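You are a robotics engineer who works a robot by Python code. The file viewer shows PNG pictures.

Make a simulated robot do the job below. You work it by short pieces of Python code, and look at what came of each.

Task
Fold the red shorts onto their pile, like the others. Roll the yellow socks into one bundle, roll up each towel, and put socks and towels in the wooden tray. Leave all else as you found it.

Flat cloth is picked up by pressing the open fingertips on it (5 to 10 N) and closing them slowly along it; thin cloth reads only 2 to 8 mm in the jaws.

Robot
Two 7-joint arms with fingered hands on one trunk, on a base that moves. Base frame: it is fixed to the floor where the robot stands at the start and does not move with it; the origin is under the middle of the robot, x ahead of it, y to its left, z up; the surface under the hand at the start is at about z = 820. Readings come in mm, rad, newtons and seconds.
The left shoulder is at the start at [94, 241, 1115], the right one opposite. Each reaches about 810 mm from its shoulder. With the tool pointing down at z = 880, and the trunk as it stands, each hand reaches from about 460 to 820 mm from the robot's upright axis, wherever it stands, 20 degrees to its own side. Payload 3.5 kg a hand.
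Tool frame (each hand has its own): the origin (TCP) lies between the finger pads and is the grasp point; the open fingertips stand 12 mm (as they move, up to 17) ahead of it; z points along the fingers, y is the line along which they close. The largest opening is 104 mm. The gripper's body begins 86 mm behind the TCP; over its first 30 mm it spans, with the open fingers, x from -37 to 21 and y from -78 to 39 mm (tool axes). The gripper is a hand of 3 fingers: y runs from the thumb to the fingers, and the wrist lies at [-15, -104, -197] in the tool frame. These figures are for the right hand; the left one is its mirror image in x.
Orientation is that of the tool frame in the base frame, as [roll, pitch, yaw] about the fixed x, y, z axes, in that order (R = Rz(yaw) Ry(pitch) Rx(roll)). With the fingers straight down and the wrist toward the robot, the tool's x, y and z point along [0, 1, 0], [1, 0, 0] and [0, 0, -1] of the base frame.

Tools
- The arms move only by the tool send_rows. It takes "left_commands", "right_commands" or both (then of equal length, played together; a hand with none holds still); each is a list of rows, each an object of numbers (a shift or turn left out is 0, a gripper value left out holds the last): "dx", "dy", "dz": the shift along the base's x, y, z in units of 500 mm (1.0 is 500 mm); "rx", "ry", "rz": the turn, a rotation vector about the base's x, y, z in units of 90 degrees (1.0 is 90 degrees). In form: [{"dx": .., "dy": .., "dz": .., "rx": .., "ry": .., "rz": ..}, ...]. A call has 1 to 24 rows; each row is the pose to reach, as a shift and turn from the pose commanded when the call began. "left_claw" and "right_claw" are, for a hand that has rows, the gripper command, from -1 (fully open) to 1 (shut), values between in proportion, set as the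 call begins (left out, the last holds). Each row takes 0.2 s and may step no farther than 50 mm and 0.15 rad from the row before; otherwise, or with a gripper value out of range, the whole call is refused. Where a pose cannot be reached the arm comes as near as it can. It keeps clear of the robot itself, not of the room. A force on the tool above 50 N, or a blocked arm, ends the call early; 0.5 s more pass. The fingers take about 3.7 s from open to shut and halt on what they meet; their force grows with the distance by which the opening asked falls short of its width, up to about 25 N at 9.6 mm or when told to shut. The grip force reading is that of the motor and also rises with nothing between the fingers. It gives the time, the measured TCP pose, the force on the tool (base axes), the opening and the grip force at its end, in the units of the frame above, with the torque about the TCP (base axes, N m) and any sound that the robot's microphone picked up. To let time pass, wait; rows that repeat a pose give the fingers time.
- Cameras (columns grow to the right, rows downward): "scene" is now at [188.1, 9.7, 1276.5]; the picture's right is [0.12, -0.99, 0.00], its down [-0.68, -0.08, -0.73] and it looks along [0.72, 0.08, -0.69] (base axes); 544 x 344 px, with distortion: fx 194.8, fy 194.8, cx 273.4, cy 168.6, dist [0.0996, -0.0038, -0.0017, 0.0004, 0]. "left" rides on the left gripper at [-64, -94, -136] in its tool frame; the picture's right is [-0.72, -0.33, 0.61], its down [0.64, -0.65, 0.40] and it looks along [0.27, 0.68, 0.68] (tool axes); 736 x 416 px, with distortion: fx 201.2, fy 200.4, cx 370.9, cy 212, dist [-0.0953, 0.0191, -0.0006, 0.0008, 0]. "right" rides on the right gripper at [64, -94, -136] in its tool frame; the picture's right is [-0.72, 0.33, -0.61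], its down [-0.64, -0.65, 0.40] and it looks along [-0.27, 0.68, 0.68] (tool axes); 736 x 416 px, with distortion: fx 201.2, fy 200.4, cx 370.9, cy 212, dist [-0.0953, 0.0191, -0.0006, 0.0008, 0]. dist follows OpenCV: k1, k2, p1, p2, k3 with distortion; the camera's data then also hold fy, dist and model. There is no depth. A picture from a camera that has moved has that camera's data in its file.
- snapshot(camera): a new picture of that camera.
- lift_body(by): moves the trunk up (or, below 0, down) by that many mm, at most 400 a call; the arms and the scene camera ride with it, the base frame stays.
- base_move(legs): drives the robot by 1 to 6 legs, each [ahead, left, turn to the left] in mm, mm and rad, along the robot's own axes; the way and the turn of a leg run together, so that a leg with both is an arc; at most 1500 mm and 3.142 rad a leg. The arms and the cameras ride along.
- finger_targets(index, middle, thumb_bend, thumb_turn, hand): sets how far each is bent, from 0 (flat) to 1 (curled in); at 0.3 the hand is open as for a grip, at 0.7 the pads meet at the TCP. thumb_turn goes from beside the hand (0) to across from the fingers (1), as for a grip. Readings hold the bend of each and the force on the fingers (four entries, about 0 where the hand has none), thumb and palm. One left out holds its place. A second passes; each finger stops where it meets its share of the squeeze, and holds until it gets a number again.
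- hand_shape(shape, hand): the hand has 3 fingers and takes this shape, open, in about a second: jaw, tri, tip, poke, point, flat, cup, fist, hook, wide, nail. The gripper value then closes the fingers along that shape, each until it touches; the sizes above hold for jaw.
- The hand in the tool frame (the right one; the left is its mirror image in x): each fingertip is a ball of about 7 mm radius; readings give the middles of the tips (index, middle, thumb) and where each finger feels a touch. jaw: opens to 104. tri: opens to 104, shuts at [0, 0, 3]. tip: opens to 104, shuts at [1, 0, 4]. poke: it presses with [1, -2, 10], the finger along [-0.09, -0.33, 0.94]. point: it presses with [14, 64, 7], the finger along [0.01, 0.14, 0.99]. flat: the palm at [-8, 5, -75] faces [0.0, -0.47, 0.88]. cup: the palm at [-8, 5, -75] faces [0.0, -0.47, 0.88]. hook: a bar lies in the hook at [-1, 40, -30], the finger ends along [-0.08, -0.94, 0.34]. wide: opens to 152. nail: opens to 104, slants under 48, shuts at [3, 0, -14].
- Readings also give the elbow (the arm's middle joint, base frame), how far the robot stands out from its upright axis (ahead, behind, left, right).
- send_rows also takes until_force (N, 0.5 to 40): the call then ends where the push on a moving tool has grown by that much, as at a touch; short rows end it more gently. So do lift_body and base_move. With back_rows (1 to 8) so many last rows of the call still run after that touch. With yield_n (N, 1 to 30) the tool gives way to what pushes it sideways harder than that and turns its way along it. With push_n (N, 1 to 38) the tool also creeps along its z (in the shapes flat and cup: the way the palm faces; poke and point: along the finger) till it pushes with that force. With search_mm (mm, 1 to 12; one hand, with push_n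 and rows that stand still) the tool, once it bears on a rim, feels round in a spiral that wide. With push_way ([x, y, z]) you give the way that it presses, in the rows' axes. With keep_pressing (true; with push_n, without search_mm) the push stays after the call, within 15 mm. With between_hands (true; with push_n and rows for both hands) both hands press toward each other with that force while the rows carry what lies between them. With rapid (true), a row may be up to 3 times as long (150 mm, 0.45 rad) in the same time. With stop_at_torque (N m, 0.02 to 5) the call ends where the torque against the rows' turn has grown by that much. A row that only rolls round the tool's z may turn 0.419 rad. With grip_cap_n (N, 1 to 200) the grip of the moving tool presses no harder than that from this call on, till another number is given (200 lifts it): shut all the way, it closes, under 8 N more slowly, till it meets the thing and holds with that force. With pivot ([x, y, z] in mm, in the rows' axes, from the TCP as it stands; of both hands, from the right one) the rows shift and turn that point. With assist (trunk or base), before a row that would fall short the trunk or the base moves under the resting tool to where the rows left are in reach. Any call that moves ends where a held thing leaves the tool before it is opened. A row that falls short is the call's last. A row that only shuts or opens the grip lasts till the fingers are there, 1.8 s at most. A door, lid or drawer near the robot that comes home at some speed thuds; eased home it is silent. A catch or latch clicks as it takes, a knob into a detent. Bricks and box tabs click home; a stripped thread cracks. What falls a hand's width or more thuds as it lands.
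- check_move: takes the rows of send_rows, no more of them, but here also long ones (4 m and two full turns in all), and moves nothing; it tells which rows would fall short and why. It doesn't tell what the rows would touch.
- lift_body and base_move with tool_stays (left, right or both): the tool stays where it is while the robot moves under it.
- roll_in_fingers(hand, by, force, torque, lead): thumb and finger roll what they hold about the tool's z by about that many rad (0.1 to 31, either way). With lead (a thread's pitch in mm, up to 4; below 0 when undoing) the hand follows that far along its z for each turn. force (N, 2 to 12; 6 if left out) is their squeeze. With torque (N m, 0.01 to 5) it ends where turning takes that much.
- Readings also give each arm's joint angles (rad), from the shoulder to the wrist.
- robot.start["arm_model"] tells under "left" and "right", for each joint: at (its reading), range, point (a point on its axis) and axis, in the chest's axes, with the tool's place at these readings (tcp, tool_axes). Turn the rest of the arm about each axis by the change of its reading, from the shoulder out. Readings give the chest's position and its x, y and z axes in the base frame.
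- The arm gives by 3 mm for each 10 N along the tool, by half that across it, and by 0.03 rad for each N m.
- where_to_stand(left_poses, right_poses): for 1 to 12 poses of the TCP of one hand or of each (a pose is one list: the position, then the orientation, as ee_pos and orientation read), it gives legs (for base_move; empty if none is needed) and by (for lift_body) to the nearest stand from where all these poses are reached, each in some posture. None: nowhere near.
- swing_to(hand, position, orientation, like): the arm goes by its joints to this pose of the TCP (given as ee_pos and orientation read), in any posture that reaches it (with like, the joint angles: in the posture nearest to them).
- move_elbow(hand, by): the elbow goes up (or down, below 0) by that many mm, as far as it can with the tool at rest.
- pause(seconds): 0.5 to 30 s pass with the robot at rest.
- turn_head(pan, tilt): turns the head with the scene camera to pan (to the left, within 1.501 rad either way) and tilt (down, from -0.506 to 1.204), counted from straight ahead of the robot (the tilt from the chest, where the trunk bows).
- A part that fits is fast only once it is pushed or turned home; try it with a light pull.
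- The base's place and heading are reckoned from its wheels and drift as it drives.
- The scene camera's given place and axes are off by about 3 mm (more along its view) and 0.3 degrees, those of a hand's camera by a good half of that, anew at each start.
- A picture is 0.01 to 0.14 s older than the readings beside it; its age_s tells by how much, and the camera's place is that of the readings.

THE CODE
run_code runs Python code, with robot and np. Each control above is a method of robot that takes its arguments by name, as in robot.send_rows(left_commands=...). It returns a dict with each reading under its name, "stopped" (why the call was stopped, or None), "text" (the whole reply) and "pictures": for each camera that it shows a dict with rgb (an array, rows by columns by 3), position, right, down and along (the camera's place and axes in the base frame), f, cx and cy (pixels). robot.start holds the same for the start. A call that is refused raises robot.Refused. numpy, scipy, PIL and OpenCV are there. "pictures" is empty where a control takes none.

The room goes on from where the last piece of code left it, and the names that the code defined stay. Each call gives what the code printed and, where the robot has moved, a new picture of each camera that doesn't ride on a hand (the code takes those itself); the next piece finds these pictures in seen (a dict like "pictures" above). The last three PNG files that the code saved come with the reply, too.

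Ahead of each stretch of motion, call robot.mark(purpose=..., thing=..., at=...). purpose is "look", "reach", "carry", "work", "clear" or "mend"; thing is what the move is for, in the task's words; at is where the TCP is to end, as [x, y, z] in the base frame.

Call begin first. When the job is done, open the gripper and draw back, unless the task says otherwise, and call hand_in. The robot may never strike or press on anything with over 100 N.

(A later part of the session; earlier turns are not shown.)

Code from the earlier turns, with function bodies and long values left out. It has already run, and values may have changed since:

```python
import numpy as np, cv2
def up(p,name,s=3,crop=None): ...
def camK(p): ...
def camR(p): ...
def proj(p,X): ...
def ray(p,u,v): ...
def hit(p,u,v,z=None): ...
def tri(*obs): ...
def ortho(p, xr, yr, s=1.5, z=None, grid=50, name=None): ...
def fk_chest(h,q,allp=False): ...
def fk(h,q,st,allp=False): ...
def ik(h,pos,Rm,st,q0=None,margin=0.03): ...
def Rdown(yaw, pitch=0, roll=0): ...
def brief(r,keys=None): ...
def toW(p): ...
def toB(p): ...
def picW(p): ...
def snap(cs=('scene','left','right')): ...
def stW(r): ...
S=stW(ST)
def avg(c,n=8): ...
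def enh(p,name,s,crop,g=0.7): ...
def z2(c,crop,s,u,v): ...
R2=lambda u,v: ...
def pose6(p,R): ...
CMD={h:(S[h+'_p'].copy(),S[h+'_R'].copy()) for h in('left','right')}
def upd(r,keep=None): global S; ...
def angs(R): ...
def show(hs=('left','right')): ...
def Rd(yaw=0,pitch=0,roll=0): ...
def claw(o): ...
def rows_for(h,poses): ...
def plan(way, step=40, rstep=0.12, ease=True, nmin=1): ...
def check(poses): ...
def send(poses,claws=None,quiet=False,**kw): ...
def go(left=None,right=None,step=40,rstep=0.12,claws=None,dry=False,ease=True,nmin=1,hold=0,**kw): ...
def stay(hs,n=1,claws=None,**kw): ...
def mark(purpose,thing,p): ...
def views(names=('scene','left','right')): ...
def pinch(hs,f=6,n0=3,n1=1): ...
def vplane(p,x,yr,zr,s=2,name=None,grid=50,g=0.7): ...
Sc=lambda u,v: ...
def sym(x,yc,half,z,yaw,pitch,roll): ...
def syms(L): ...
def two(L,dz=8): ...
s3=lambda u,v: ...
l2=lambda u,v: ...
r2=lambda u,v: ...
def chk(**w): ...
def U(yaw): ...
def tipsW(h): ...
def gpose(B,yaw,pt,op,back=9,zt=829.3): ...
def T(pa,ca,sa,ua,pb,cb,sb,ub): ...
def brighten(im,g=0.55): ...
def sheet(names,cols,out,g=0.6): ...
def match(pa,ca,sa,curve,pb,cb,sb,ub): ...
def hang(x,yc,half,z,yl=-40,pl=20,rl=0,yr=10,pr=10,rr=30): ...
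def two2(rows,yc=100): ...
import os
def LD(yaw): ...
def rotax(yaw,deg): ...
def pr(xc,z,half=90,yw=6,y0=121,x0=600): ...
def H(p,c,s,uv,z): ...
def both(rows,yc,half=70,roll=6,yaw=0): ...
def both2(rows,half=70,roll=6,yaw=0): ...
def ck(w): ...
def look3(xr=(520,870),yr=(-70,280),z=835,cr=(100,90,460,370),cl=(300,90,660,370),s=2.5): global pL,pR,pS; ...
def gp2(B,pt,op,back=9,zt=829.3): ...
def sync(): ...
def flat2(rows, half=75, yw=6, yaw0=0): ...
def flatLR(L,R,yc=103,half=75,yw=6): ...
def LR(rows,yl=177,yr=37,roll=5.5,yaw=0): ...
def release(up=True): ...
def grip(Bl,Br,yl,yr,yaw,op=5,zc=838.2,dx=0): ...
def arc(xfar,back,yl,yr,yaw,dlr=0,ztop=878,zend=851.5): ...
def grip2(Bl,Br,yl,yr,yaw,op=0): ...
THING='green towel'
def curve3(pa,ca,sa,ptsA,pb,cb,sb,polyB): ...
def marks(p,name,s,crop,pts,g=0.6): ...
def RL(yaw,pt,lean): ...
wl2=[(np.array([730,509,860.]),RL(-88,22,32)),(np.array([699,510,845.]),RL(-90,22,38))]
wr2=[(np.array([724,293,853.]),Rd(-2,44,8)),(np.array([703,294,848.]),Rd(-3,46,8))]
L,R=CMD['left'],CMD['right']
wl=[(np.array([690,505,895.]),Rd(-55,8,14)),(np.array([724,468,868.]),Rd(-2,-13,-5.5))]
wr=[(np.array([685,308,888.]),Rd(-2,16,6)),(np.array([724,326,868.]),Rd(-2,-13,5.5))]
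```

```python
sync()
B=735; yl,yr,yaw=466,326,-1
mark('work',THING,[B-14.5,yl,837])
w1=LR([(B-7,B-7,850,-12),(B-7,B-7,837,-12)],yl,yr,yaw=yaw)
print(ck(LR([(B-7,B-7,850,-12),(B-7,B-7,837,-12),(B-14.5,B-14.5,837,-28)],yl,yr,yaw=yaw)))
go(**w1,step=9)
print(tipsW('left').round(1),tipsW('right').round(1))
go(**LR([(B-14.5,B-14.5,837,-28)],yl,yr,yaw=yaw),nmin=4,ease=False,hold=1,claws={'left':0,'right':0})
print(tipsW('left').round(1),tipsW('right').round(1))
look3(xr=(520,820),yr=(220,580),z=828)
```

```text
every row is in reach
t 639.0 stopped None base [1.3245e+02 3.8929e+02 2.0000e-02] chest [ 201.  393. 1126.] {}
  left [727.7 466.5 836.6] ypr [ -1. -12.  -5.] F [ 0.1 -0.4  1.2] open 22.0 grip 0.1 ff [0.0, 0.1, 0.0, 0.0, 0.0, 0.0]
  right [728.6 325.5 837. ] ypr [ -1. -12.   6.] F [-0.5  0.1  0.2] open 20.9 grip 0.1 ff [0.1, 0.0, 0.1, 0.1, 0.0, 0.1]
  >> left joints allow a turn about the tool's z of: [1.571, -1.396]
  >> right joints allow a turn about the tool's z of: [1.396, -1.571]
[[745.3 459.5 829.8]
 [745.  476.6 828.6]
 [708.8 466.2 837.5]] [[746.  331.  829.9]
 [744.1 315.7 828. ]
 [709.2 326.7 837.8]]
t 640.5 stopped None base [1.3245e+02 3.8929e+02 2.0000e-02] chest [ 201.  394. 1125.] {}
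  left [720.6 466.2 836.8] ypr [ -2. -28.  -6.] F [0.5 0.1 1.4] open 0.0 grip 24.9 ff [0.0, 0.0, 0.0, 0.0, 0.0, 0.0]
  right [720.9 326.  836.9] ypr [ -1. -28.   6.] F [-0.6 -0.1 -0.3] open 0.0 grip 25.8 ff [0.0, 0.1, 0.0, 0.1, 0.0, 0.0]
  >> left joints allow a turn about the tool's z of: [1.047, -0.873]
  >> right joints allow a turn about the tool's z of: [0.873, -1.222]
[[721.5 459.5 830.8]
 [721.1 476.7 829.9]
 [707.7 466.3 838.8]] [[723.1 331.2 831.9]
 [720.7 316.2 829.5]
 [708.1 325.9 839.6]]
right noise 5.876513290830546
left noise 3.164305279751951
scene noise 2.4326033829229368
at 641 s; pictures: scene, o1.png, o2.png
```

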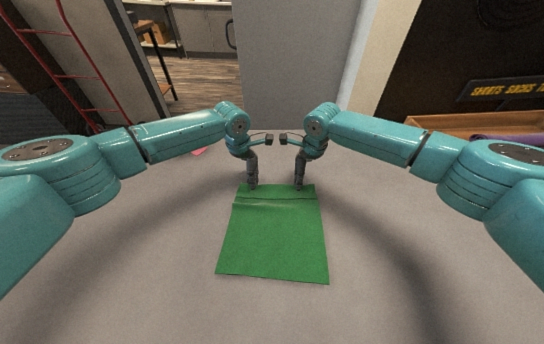

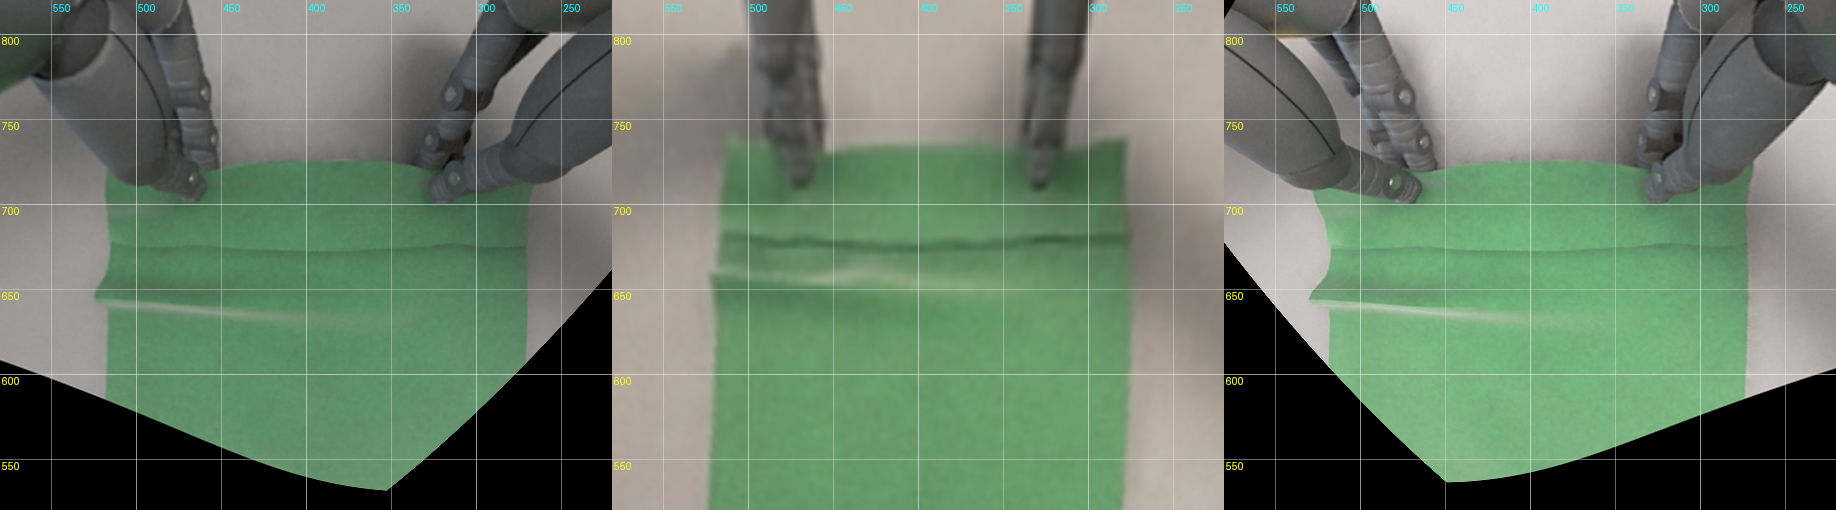

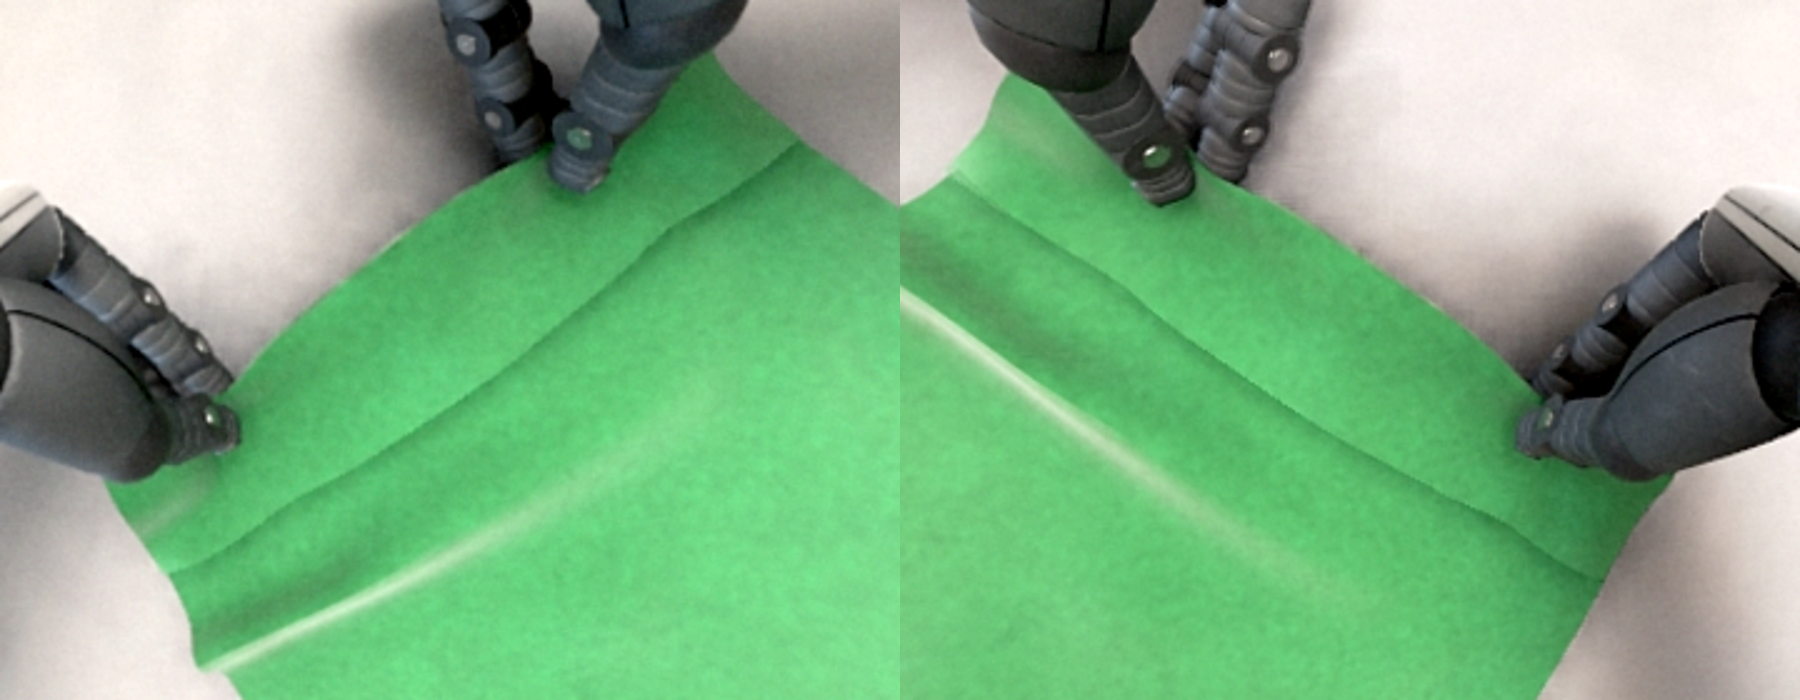

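```python
print(S['text'])
pR=avg('right',6); pL=avg('left',6)
enh(pL,'a.png',7,(460,110,580,210),0.6);enh(pR,'b.png',7,(160,110,280,210),0.6); sheet(['a.png','b.png'],2,'o2.png',g=1)
print(os.listdir('.'))
```

```text
t: 640.5
left_ee_pos: [858.7, -85.8, 836.8]
left_orientation: [-2.649, 0.091, 2.996]
left_wrist_force: [0.0, 0.5, 1.4]
left_ft_torque: [-0.02, -0.01, -0.04]
left_opening: 0.0
left_grip_force: 24.9
left_shape: jaw
left_bend: [0.69, 0.7, 0.7, 1.0]
left_finger forces: [0.0, 0.0, 0.0, 0.0, 0.0, 0.0]
left_fingertips: [[-6.1, 3.8, 5.4], [11.1, 3.5, 4.8], [0.2, -12.3, 4.3]]
left_joint angles: [1.632, 0.246, -1.541, 1.091, 1.395, -1.335, 0.864]
left_elbow: [607.0, -255.0, 1080.0]
right_ee_pos: [997.0, -108.9, 836.9]
right_orientation: [-2.644, -0.087, 2.909]
right_wrist_force: [0.0, -0.6, -0.3]
right_ft_torque: [0.14, 0.05, 0.03]
right_opening: 0.0
right_grip_force: 25.8
right_shape: jaw
right_bend: [0.7, 0.7, 0.7, 1.0]
right_finger forces: [0.0, 0.1, 0.0, 0.1, 0.0, 0.0]
right_fingertips: [[4.9, 4.3, 3.9], [-10.4, 3.5, 5.5], [-0.7, -12.5, 3.6]]
right_joint angles: [1.613, 0.302, -1.508, 1.154, 1.356, -1.363, 0.949]
right_elbow: [1189.0, -345.0, 1076.0]
left joints allow a turn about the tool's z of: [1.047, -0.873]
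right joints allow a turn about the tool's z of: [0.873, -1.222]
trunk travel left (down, up): [-219.0, 535.0]
robot x, y, heading: [836.3, -678.5, 1.424]
stands out: [670.0, 240.0, 350.0, 370.0]
chest position: [843.6, -609.8, 1125.1]
chest axes: [[0.144, 0.9689, -0.2014], [-0.9891, 0.147, -0.0001], [0.0295, 0.1992, 0.9795]]
head pan, tilt: [0.0, 0.749]
right noise 7.937879955755295
left noise 6.173072568283166
['o3.png', 'now.json', 't_b860.png', '.link', 'r.png', 't_a870.png', '.new', 't_b870.png', 'a.png', 't4.png', '.mark', 't_b880.png', 's.png', 't_a860.png', 'scene.png', 'lr.png', '.shown', 'o1.png', 'l.png', 'printed.txt', 't_a880.png', 'left.png', 'o2.png', 'pics', 'o.png', 'b.png', 'right.png']
at 641 s; pictures: a.png, b.png, o2.png
```

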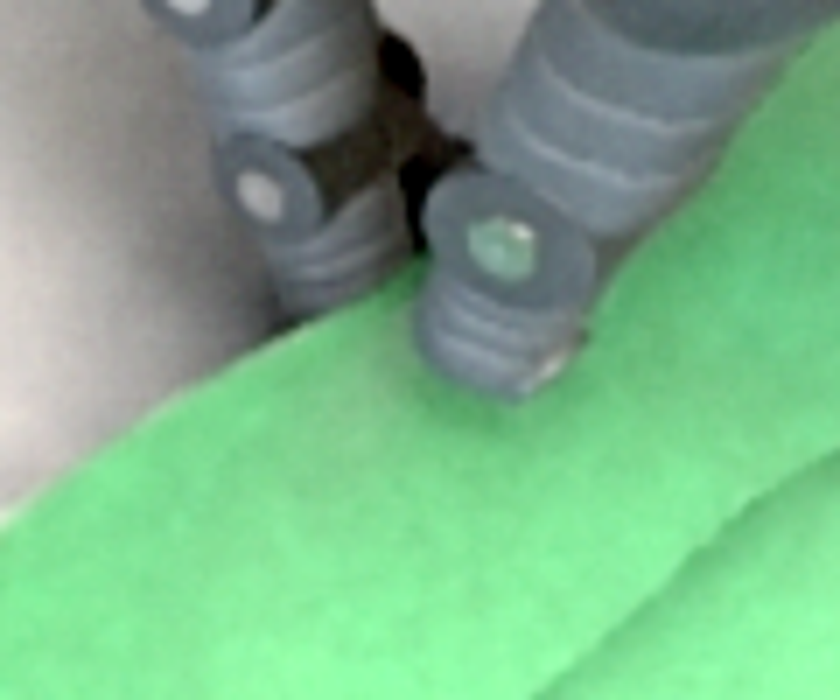

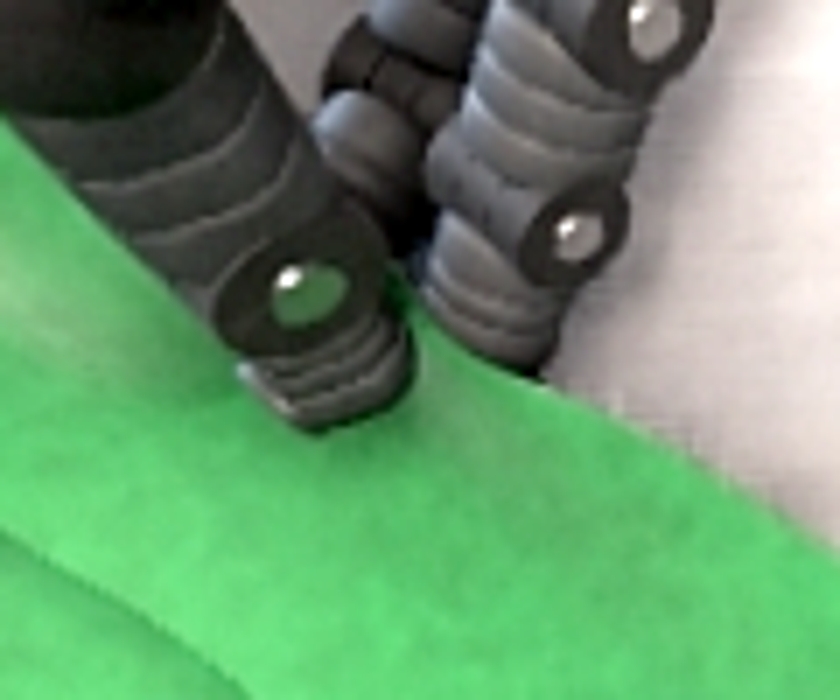

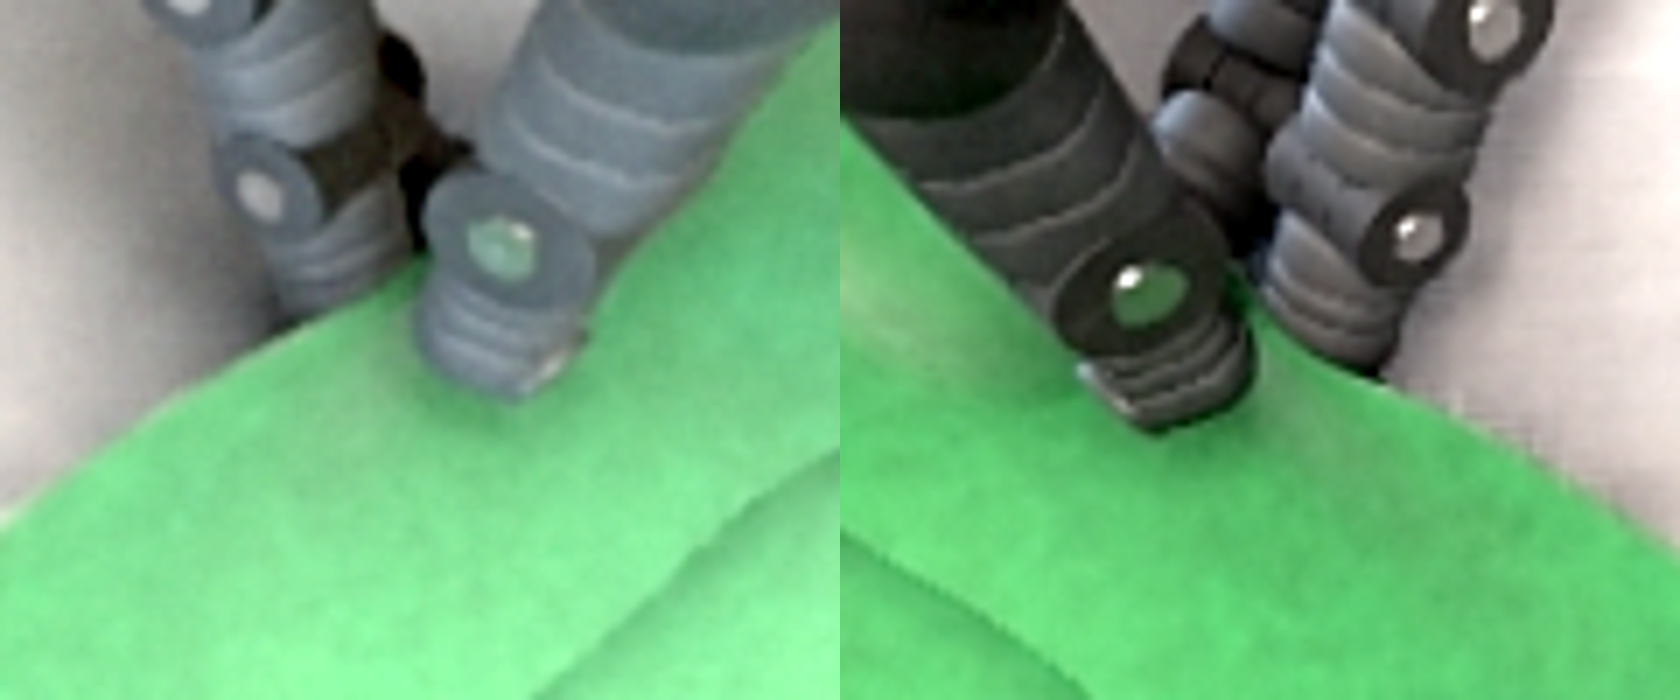

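```python
sync()
xm=720.7; xfar=770; back=62; ztop=880; zend=851.5
rows=[(xm+4,xm+4,857,-18),((xm+xfar)/2+4,(xm+xfar)/2+4,ztop,5),(xfar,xfar,ztop-1,28)]
w=LR(rows,yl,yr,yaw=yaw); print(ck(w))
mark('work',THING,[xfar-back,yl,zend])
go(**w,step=15,rstep=0.12)
look3(xr=(520,820),yr=(220,580),z=828)
```

```text
every row is in reach
t 643.3 stopped None base [1.3245e+02 3.8929e+02 2.0000e-02] chest [ 201.  393. 1125.] {}
  left [770.  466.4 879.3] ypr [-1. 28. -6.] F [-0.2 -1.1 -1.5] open 0.0 grip 25.3 ff [0.0, 0.0, 0.0, 0.0, 0.1, 0.0]
  right [770.1 325.9 878.9] ypr [-1. 28.  6.] F [ 0.7 -0.5  0.5] open 0.0 grip 24.9 ff [0.1, 0.0, 0.1, 0.0, 0.0, 0.0]
  >> left joints allow a turn about the tool's z of: [6.283, -2.443]
  >> right joints allow a turn about the tool's z of: [2.269, -6.283]
right noise 10.17757651372631
left noise 4.056273733625975
scene noise 2.440765005129959
at 643 s; pictures: scene, o1.png, o2.png
```

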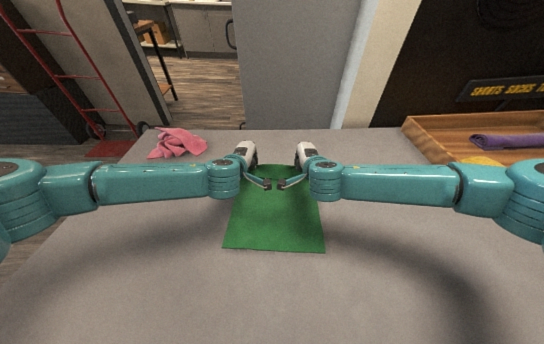

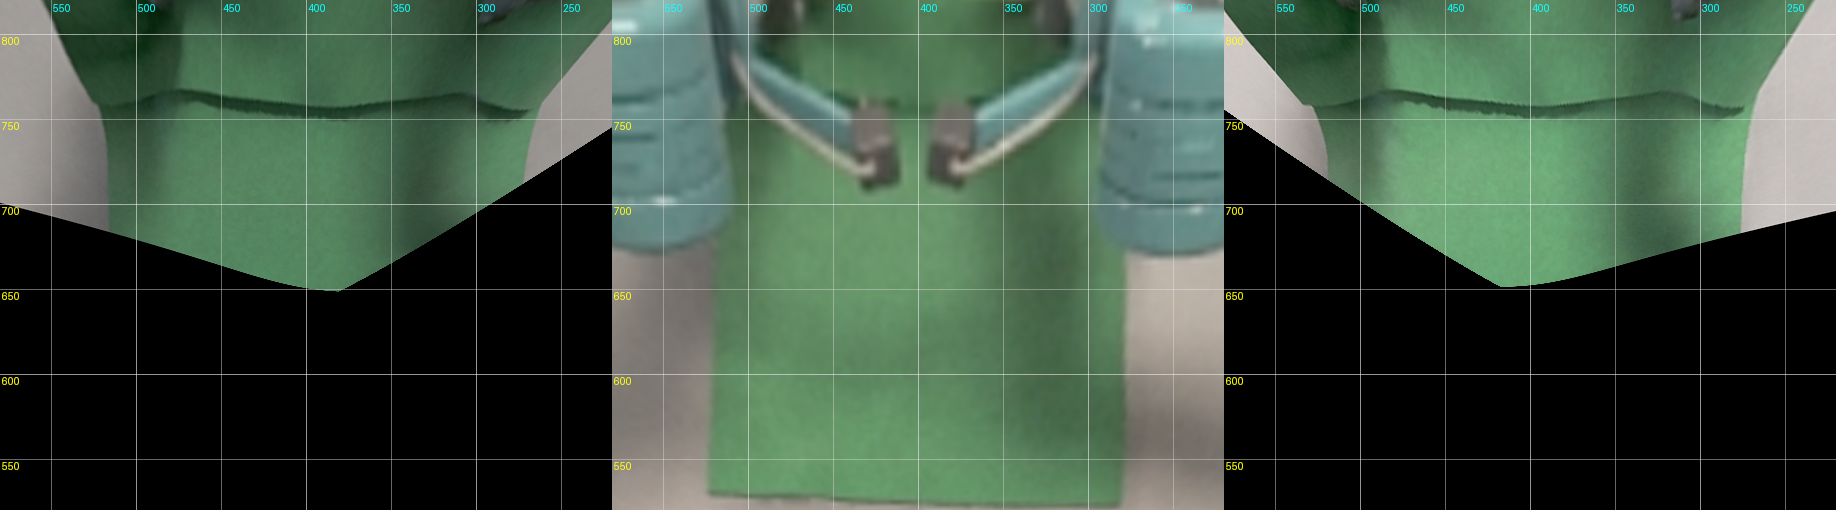

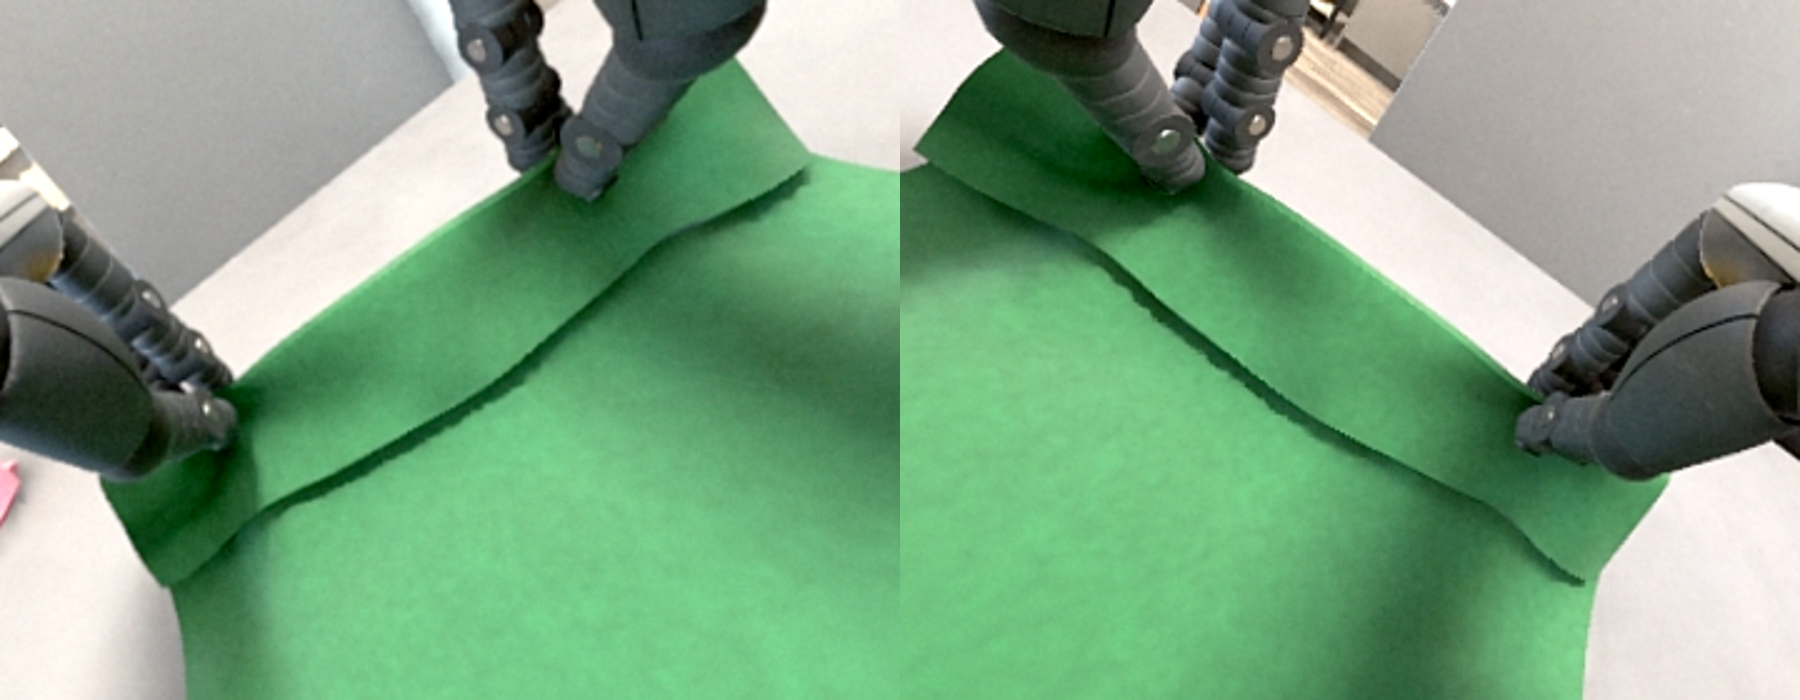

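```python
rows=[(xfar-0.4*back,xfar-0.4*back,ztop-1,38),(xfar-0.78*back,xfar-0.78*back,(ztop+zend)/2,43),(xfar-back,xfar-back,zend-2,45)]
w=LR(rows,yl,yr,yaw=yaw); print(ck(w))
go(**w,step=15,rstep=0.12)
look3(xr=(520,820),yr=(220,580),z=828)
```

```text
every row is in reach
t 644.9 stopped None base [1.3245e+02 3.8929e+02 2.0000e-02] chest [ 201.  394. 1126.] {}
  left [707.7 466.1 850.1] ypr [-1. 46. -6.] F [ 0.1 -1.3 -1.5] open 0.0 grip 25.0 ff [0.0, 0.0, 0.0, 0.0, 0.0, 0.0]
  right [707.8 325.9 849.4] ypr [-1. 45.  6.] F [ 2.  -1.   1.2] open 0.0 grip 24.9 ff [0.1, 0.1, 0.1, 0.0, 0.0, 0.0]
  >> left joints allow a turn about the tool's z of: [5.934, -2.094]
  >> right joints allow a turn about the tool's z of: [2.094, -5.934]
right noise 2.6672414994425866
left noise 2.351449275362319
scene noise 2.442409085727314
at 645 s; pictures: scene, o1.png, o2.png
```

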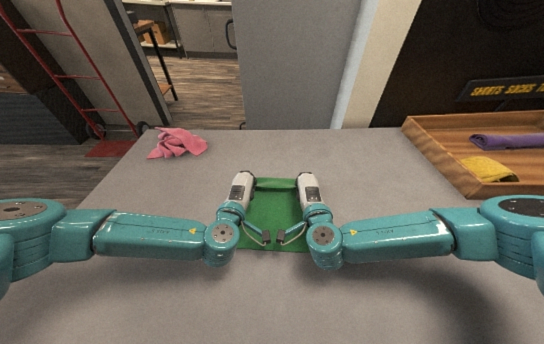

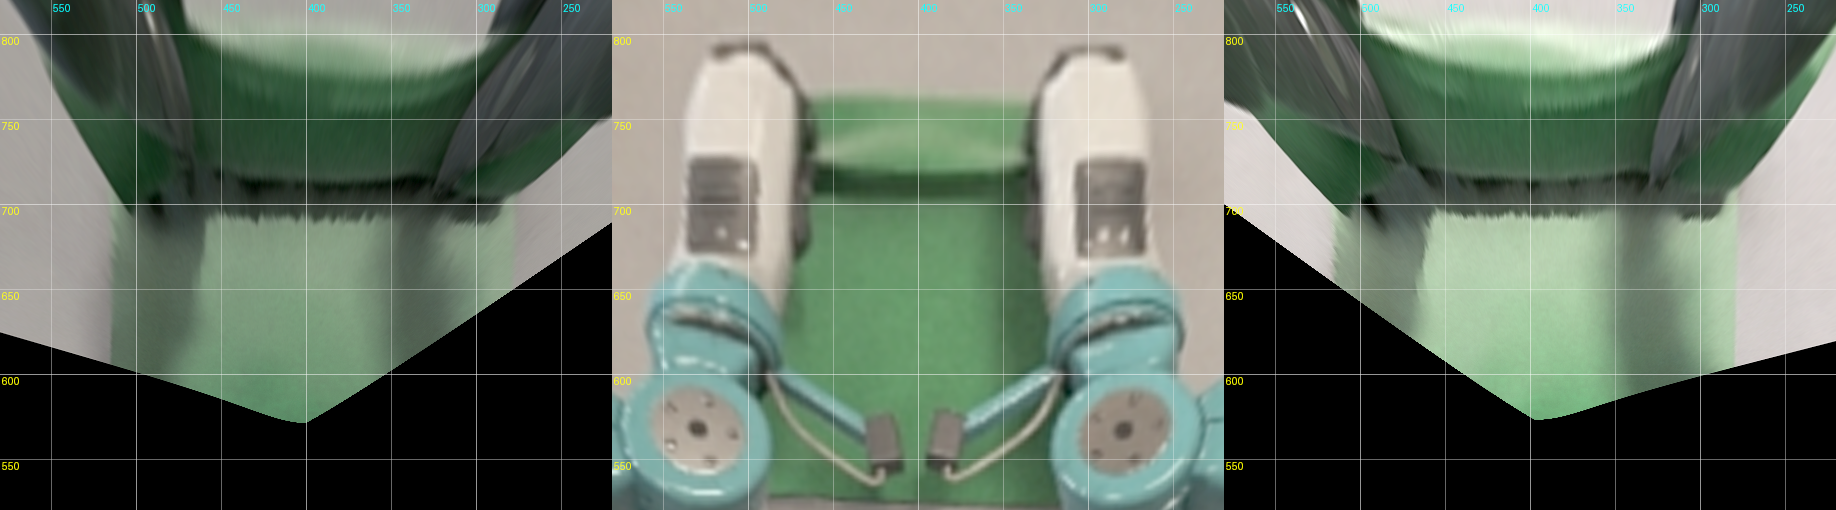

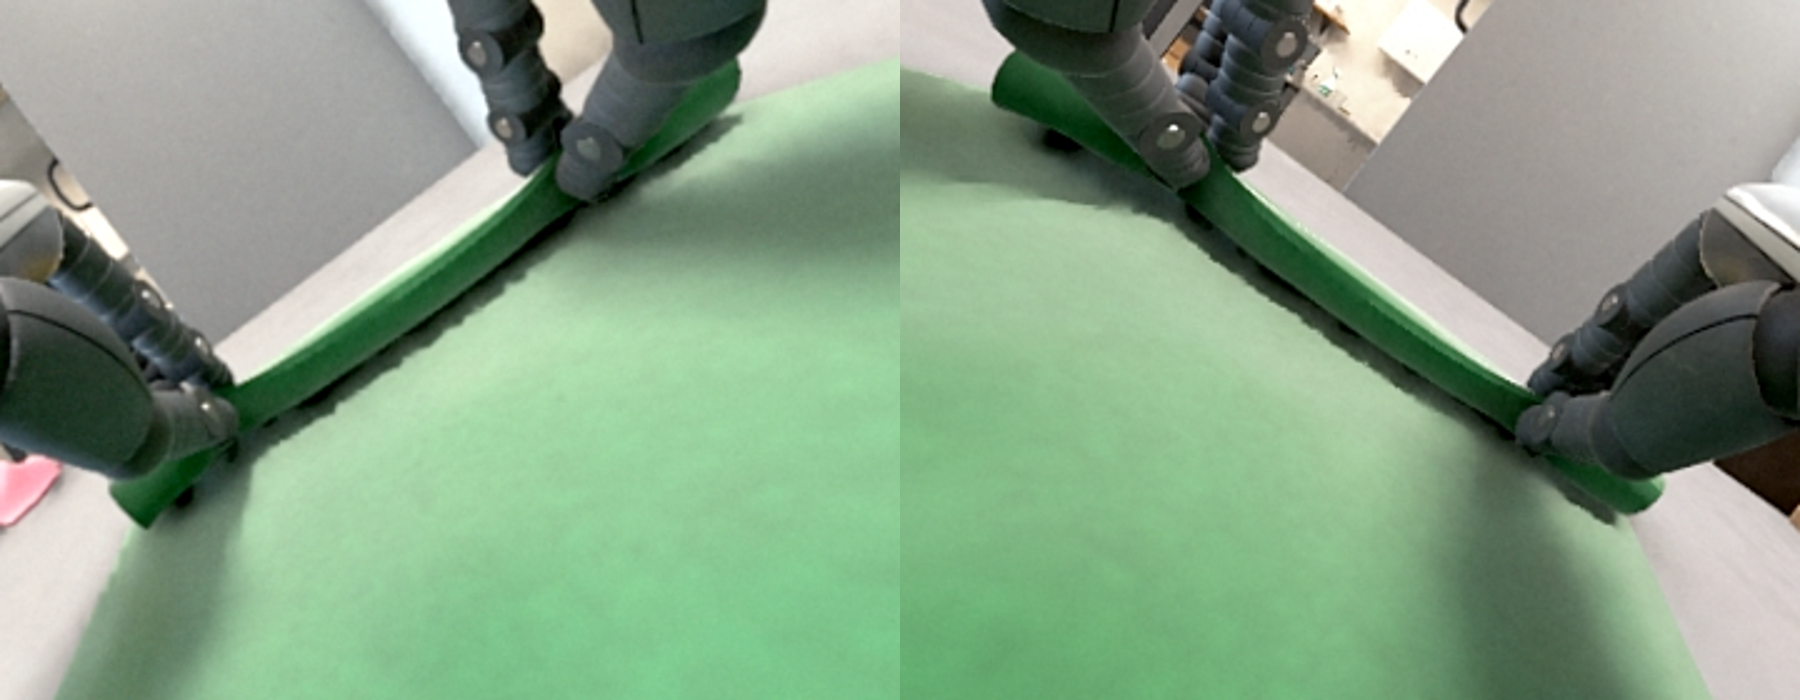

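```python
release()
B=752
w=LR([(693,693,890,18),(B-8,B-8,874,-12)],yl,yr,yaw=yaw); print(ck(w))
mark('reach',THING,[B-8,yl,874])
go(**w,step=25,claws={'left':24,'right':24})
look3(xr=(520,820),yr=(220,580),z=832)
```

```text
every row is in reach
t 649.2 stopped None base [1.3245e+02 3.8929e+02 2.0000e-02] chest [ 201.  394. 1126.] {}
  left [744.5 466.1 873.6] ypr [ -1. -13.  -5.] F [ 0.6 -0.3  1.2] open 23.1 grip 0.1 ff [0.1, 0.0, 0.0, 0.0, 0.0, 0.1]
  right [744.  325.8 874.2] ypr [ -1. -12.   5.] F [-0.8  0.4  0.5] open 24.2 grip 0.0 ff [0.0, 0.0, 0.0, 0.1, 0.0, 0.0]
  >> left joints allow a turn about the tool's z of: [1.396, -1.222]
  >> right joints allow a turn about the tool's z of: [1.222, -1.571]
right noise 13.294372082288183
left noise 3.1781850961538463
scene noise 2.4416039671682626
at 649 s; pictures: scene, o1.png, o2.png
```

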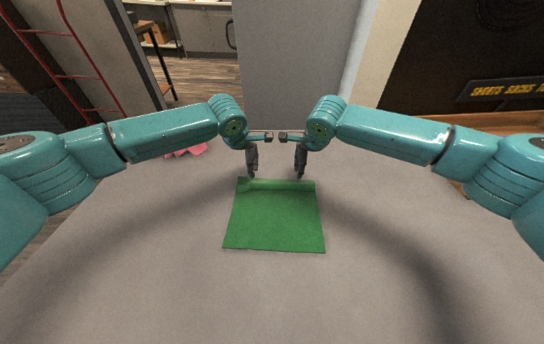

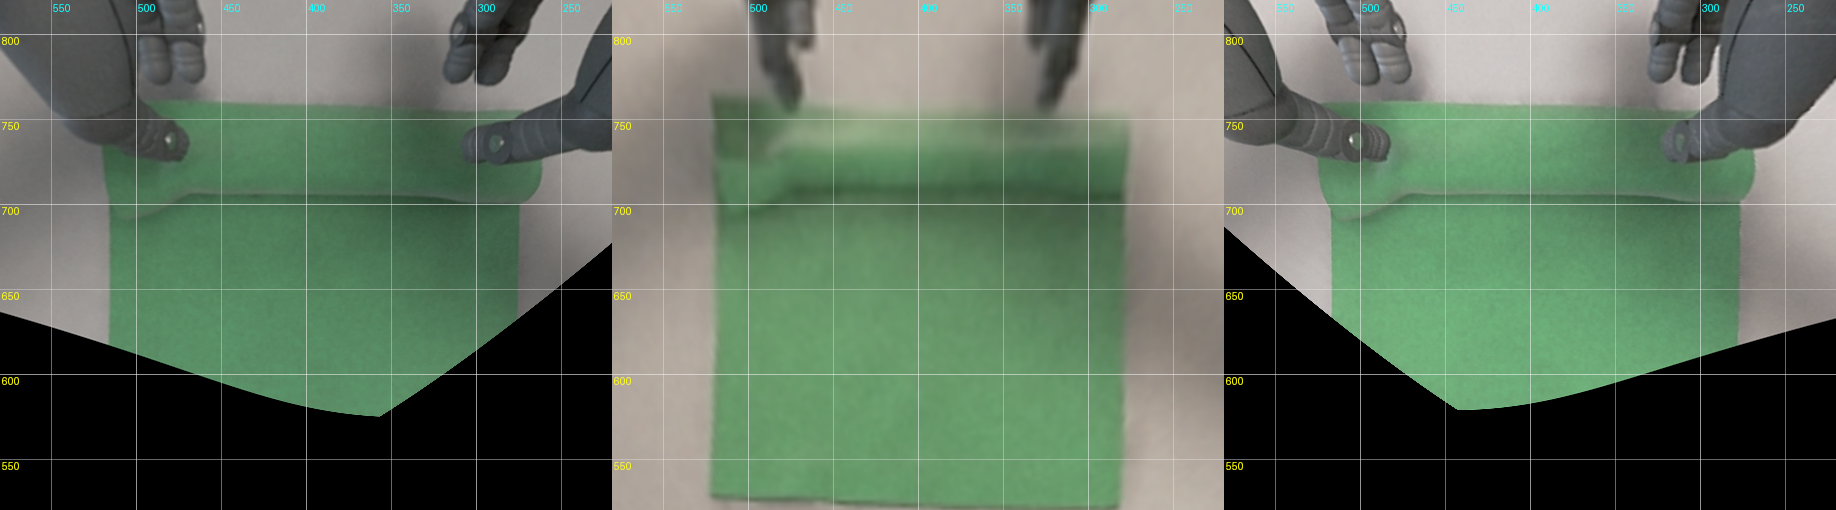

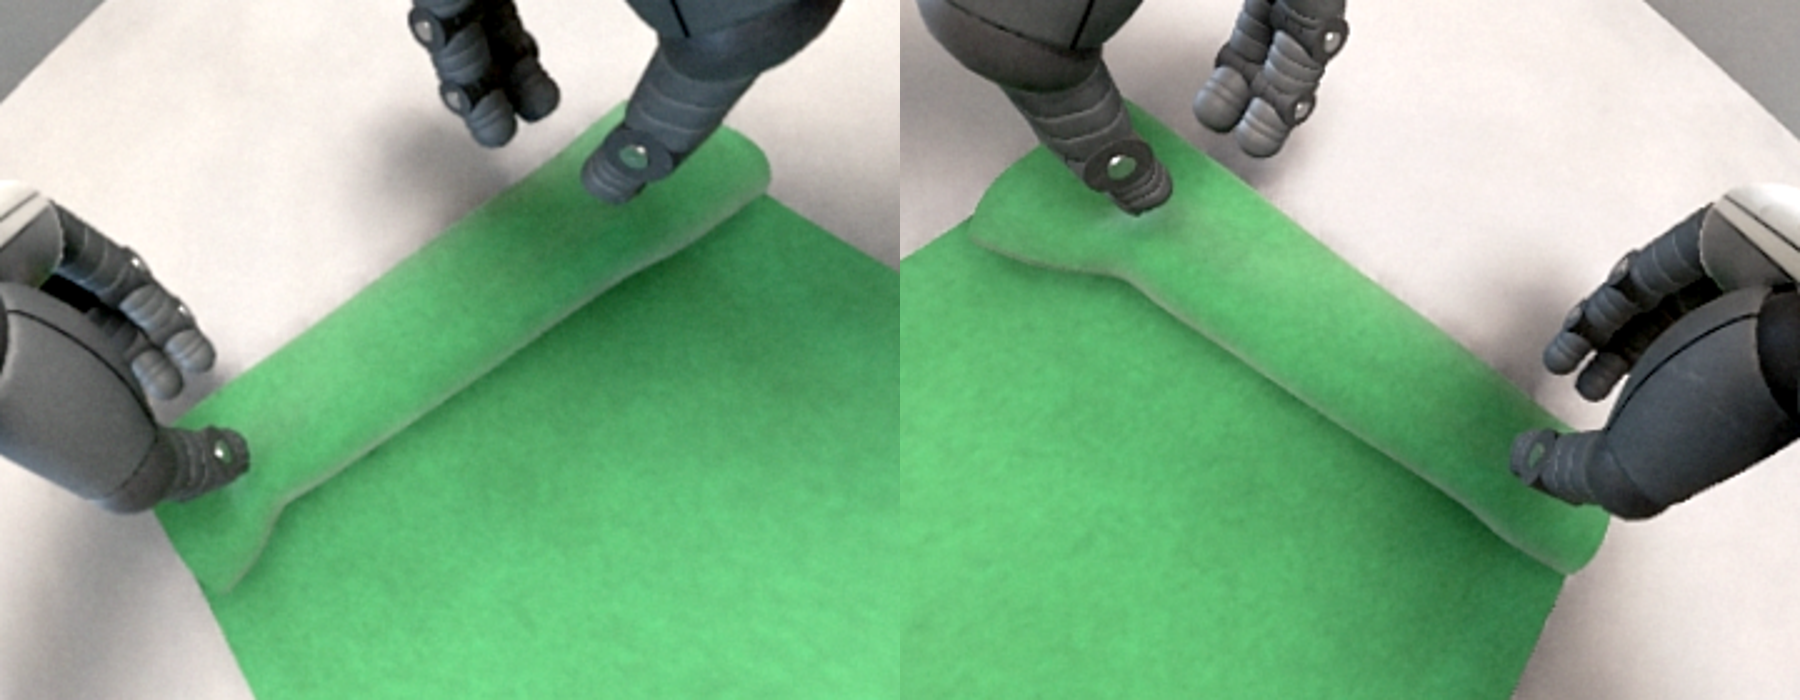

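```python
sync()
Bl,Br=760,756
print(ck(LR([(Bl-8,Br-8,853,-14),(Bl-9,Br-9,838.2,-14),(Bl-17,Br-17,838.2,-28)],yl,yr,yaw=yaw)))
t=ck(LR([(Bl-8,Br-8,853,-14),(Bl-9,Br-9,838.2,-14),(Bl-17,Br-17,838.2,-28)],yl,yr,yaw=yaw))
if 'short' not in t:
    grip(Bl,Br,yl,yr,yaw,op=0,zc=837.8)
    look3(xr=(520,820),yr=(220,580),z=832)
```

```text
every row is in reach
t 652.3 stopped None base [1.3245e+02 3.8929e+02 2.0000e-02] chest [ 201.  394. 1126.] {}
  left [742.6 466.2 838.1] ypr [ -1. -27.  -6.] F [0.4 0.4 1.7] open 0.0 grip 18.2 ff [0.0, 0.1, 0.1, 0.0, 0.1, 0.1]
  right [739.6 326.  837.8] ypr [ -1. -28.   6.] F [ 0.1 -0.2  0.2] open 0.0 grip 24.9 ff [0.1, 0.0, 0.1, 0.1, 0.1, 0.1]
  >> left joints allow a turn about the tool's z of: [0.873, -0.698]
  >> right joints allow a turn about the tool's z of: [0.698, -1.047]
[[744.3 458.8 833.9]
 [741.1 476.8 832.9]
 [735.7 466.4 837. ]] [[741.1 334.  832.8]
 [739.7 315.7 830.7]
 [727.7 326.4 839.8]]
right noise 6.535822533444816
left noise 9.655988712374581
scene noise 2.443971229480164
at 653 s; pictures: scene, o1.png, o2.png
```

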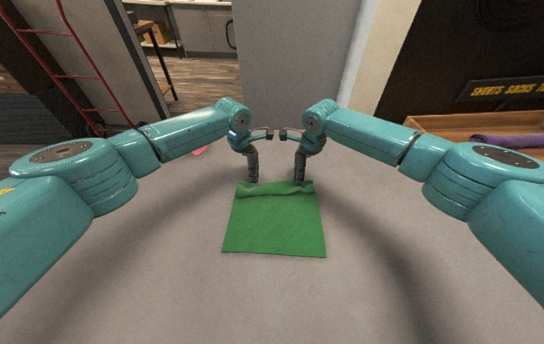

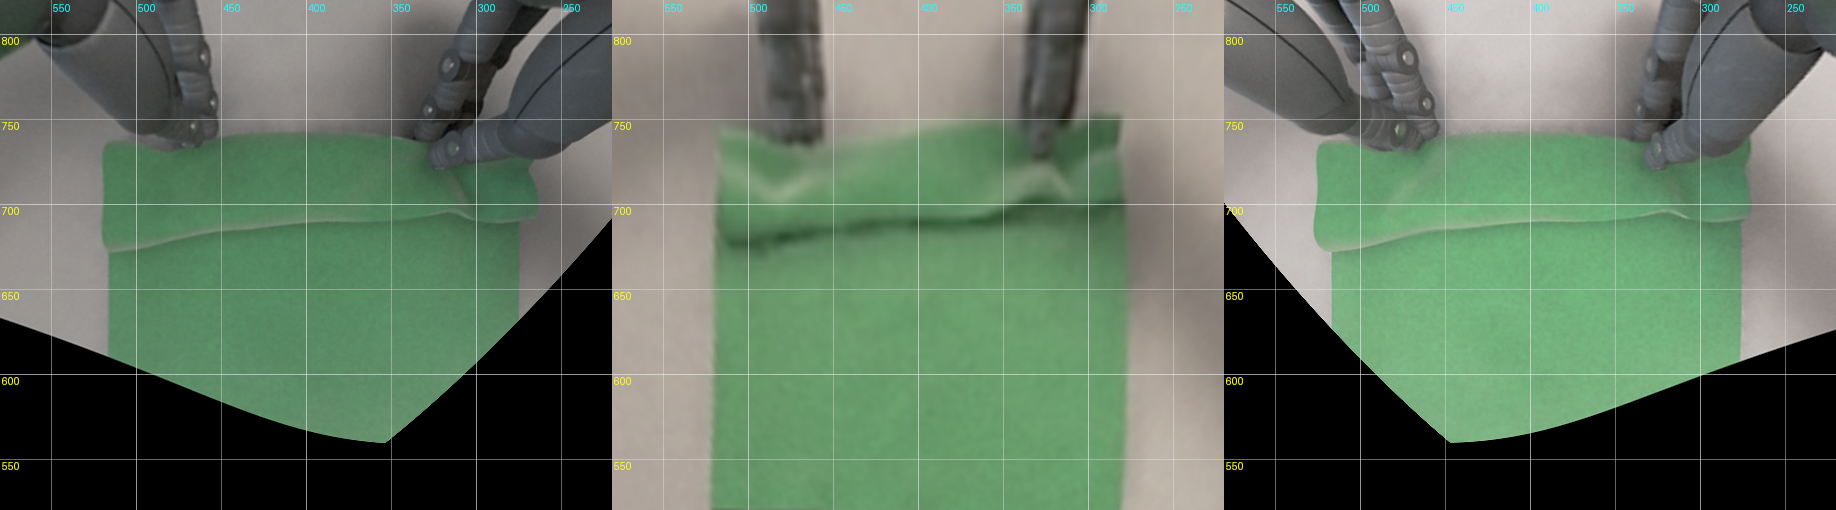

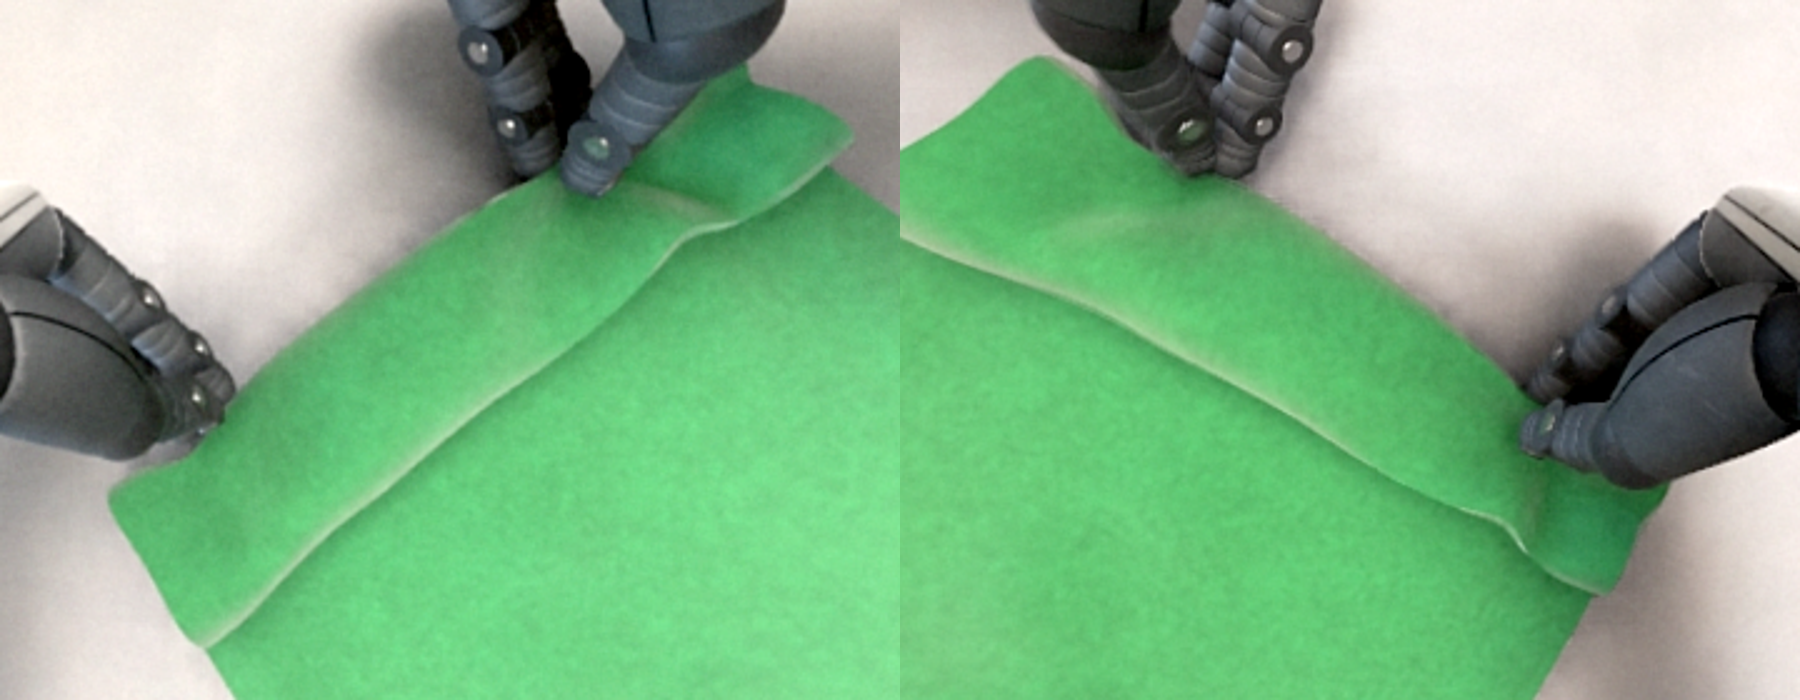

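```python
sync()
B=738
wl=LR([(B+3,0,853,-26),(B-8,0,857,-23),(B-10,0,841.6,-24),(B-18,0,839.2,-39)],yl,yr,yaw=yaw)['left']
print(ck(dict(left=wl)))
mark('mend',THING,wl[-1][0])
go(left=wl[:2],claws={'left':28},step=7,quiet=True)
go(left=wl[2:3],step=8)
print(tipsW('left').round(1))
look3(xr=(520,820),yr=(220,580),z=832)
```

```text
every row is in reach
t 655.1 stopped None base [1.3245e+02 3.8929e+02 2.0000e-02] chest [ 201.  393. 1126.] {}
  left [728.3 465.9 842.1] ypr [ -1. -24.  -6.] F [0.6 0.2 3.7] open 27.7 grip 0.0 ff [0.0, 0.1, 0.0, 0.0, 0.1, 0.0]
  >> left joints allow a turn about the tool's z of: [1.222, -0.698]
[[745.9 459.3 831.3]
 [746.2 475.6 829.7]
 [707.1 466.  847.6]]
right noise 4.719200721153846
left noise 6.201171875
scene noise 2.443971229480164
at 655 s; pictures: scene, o1.png, o2.png
```

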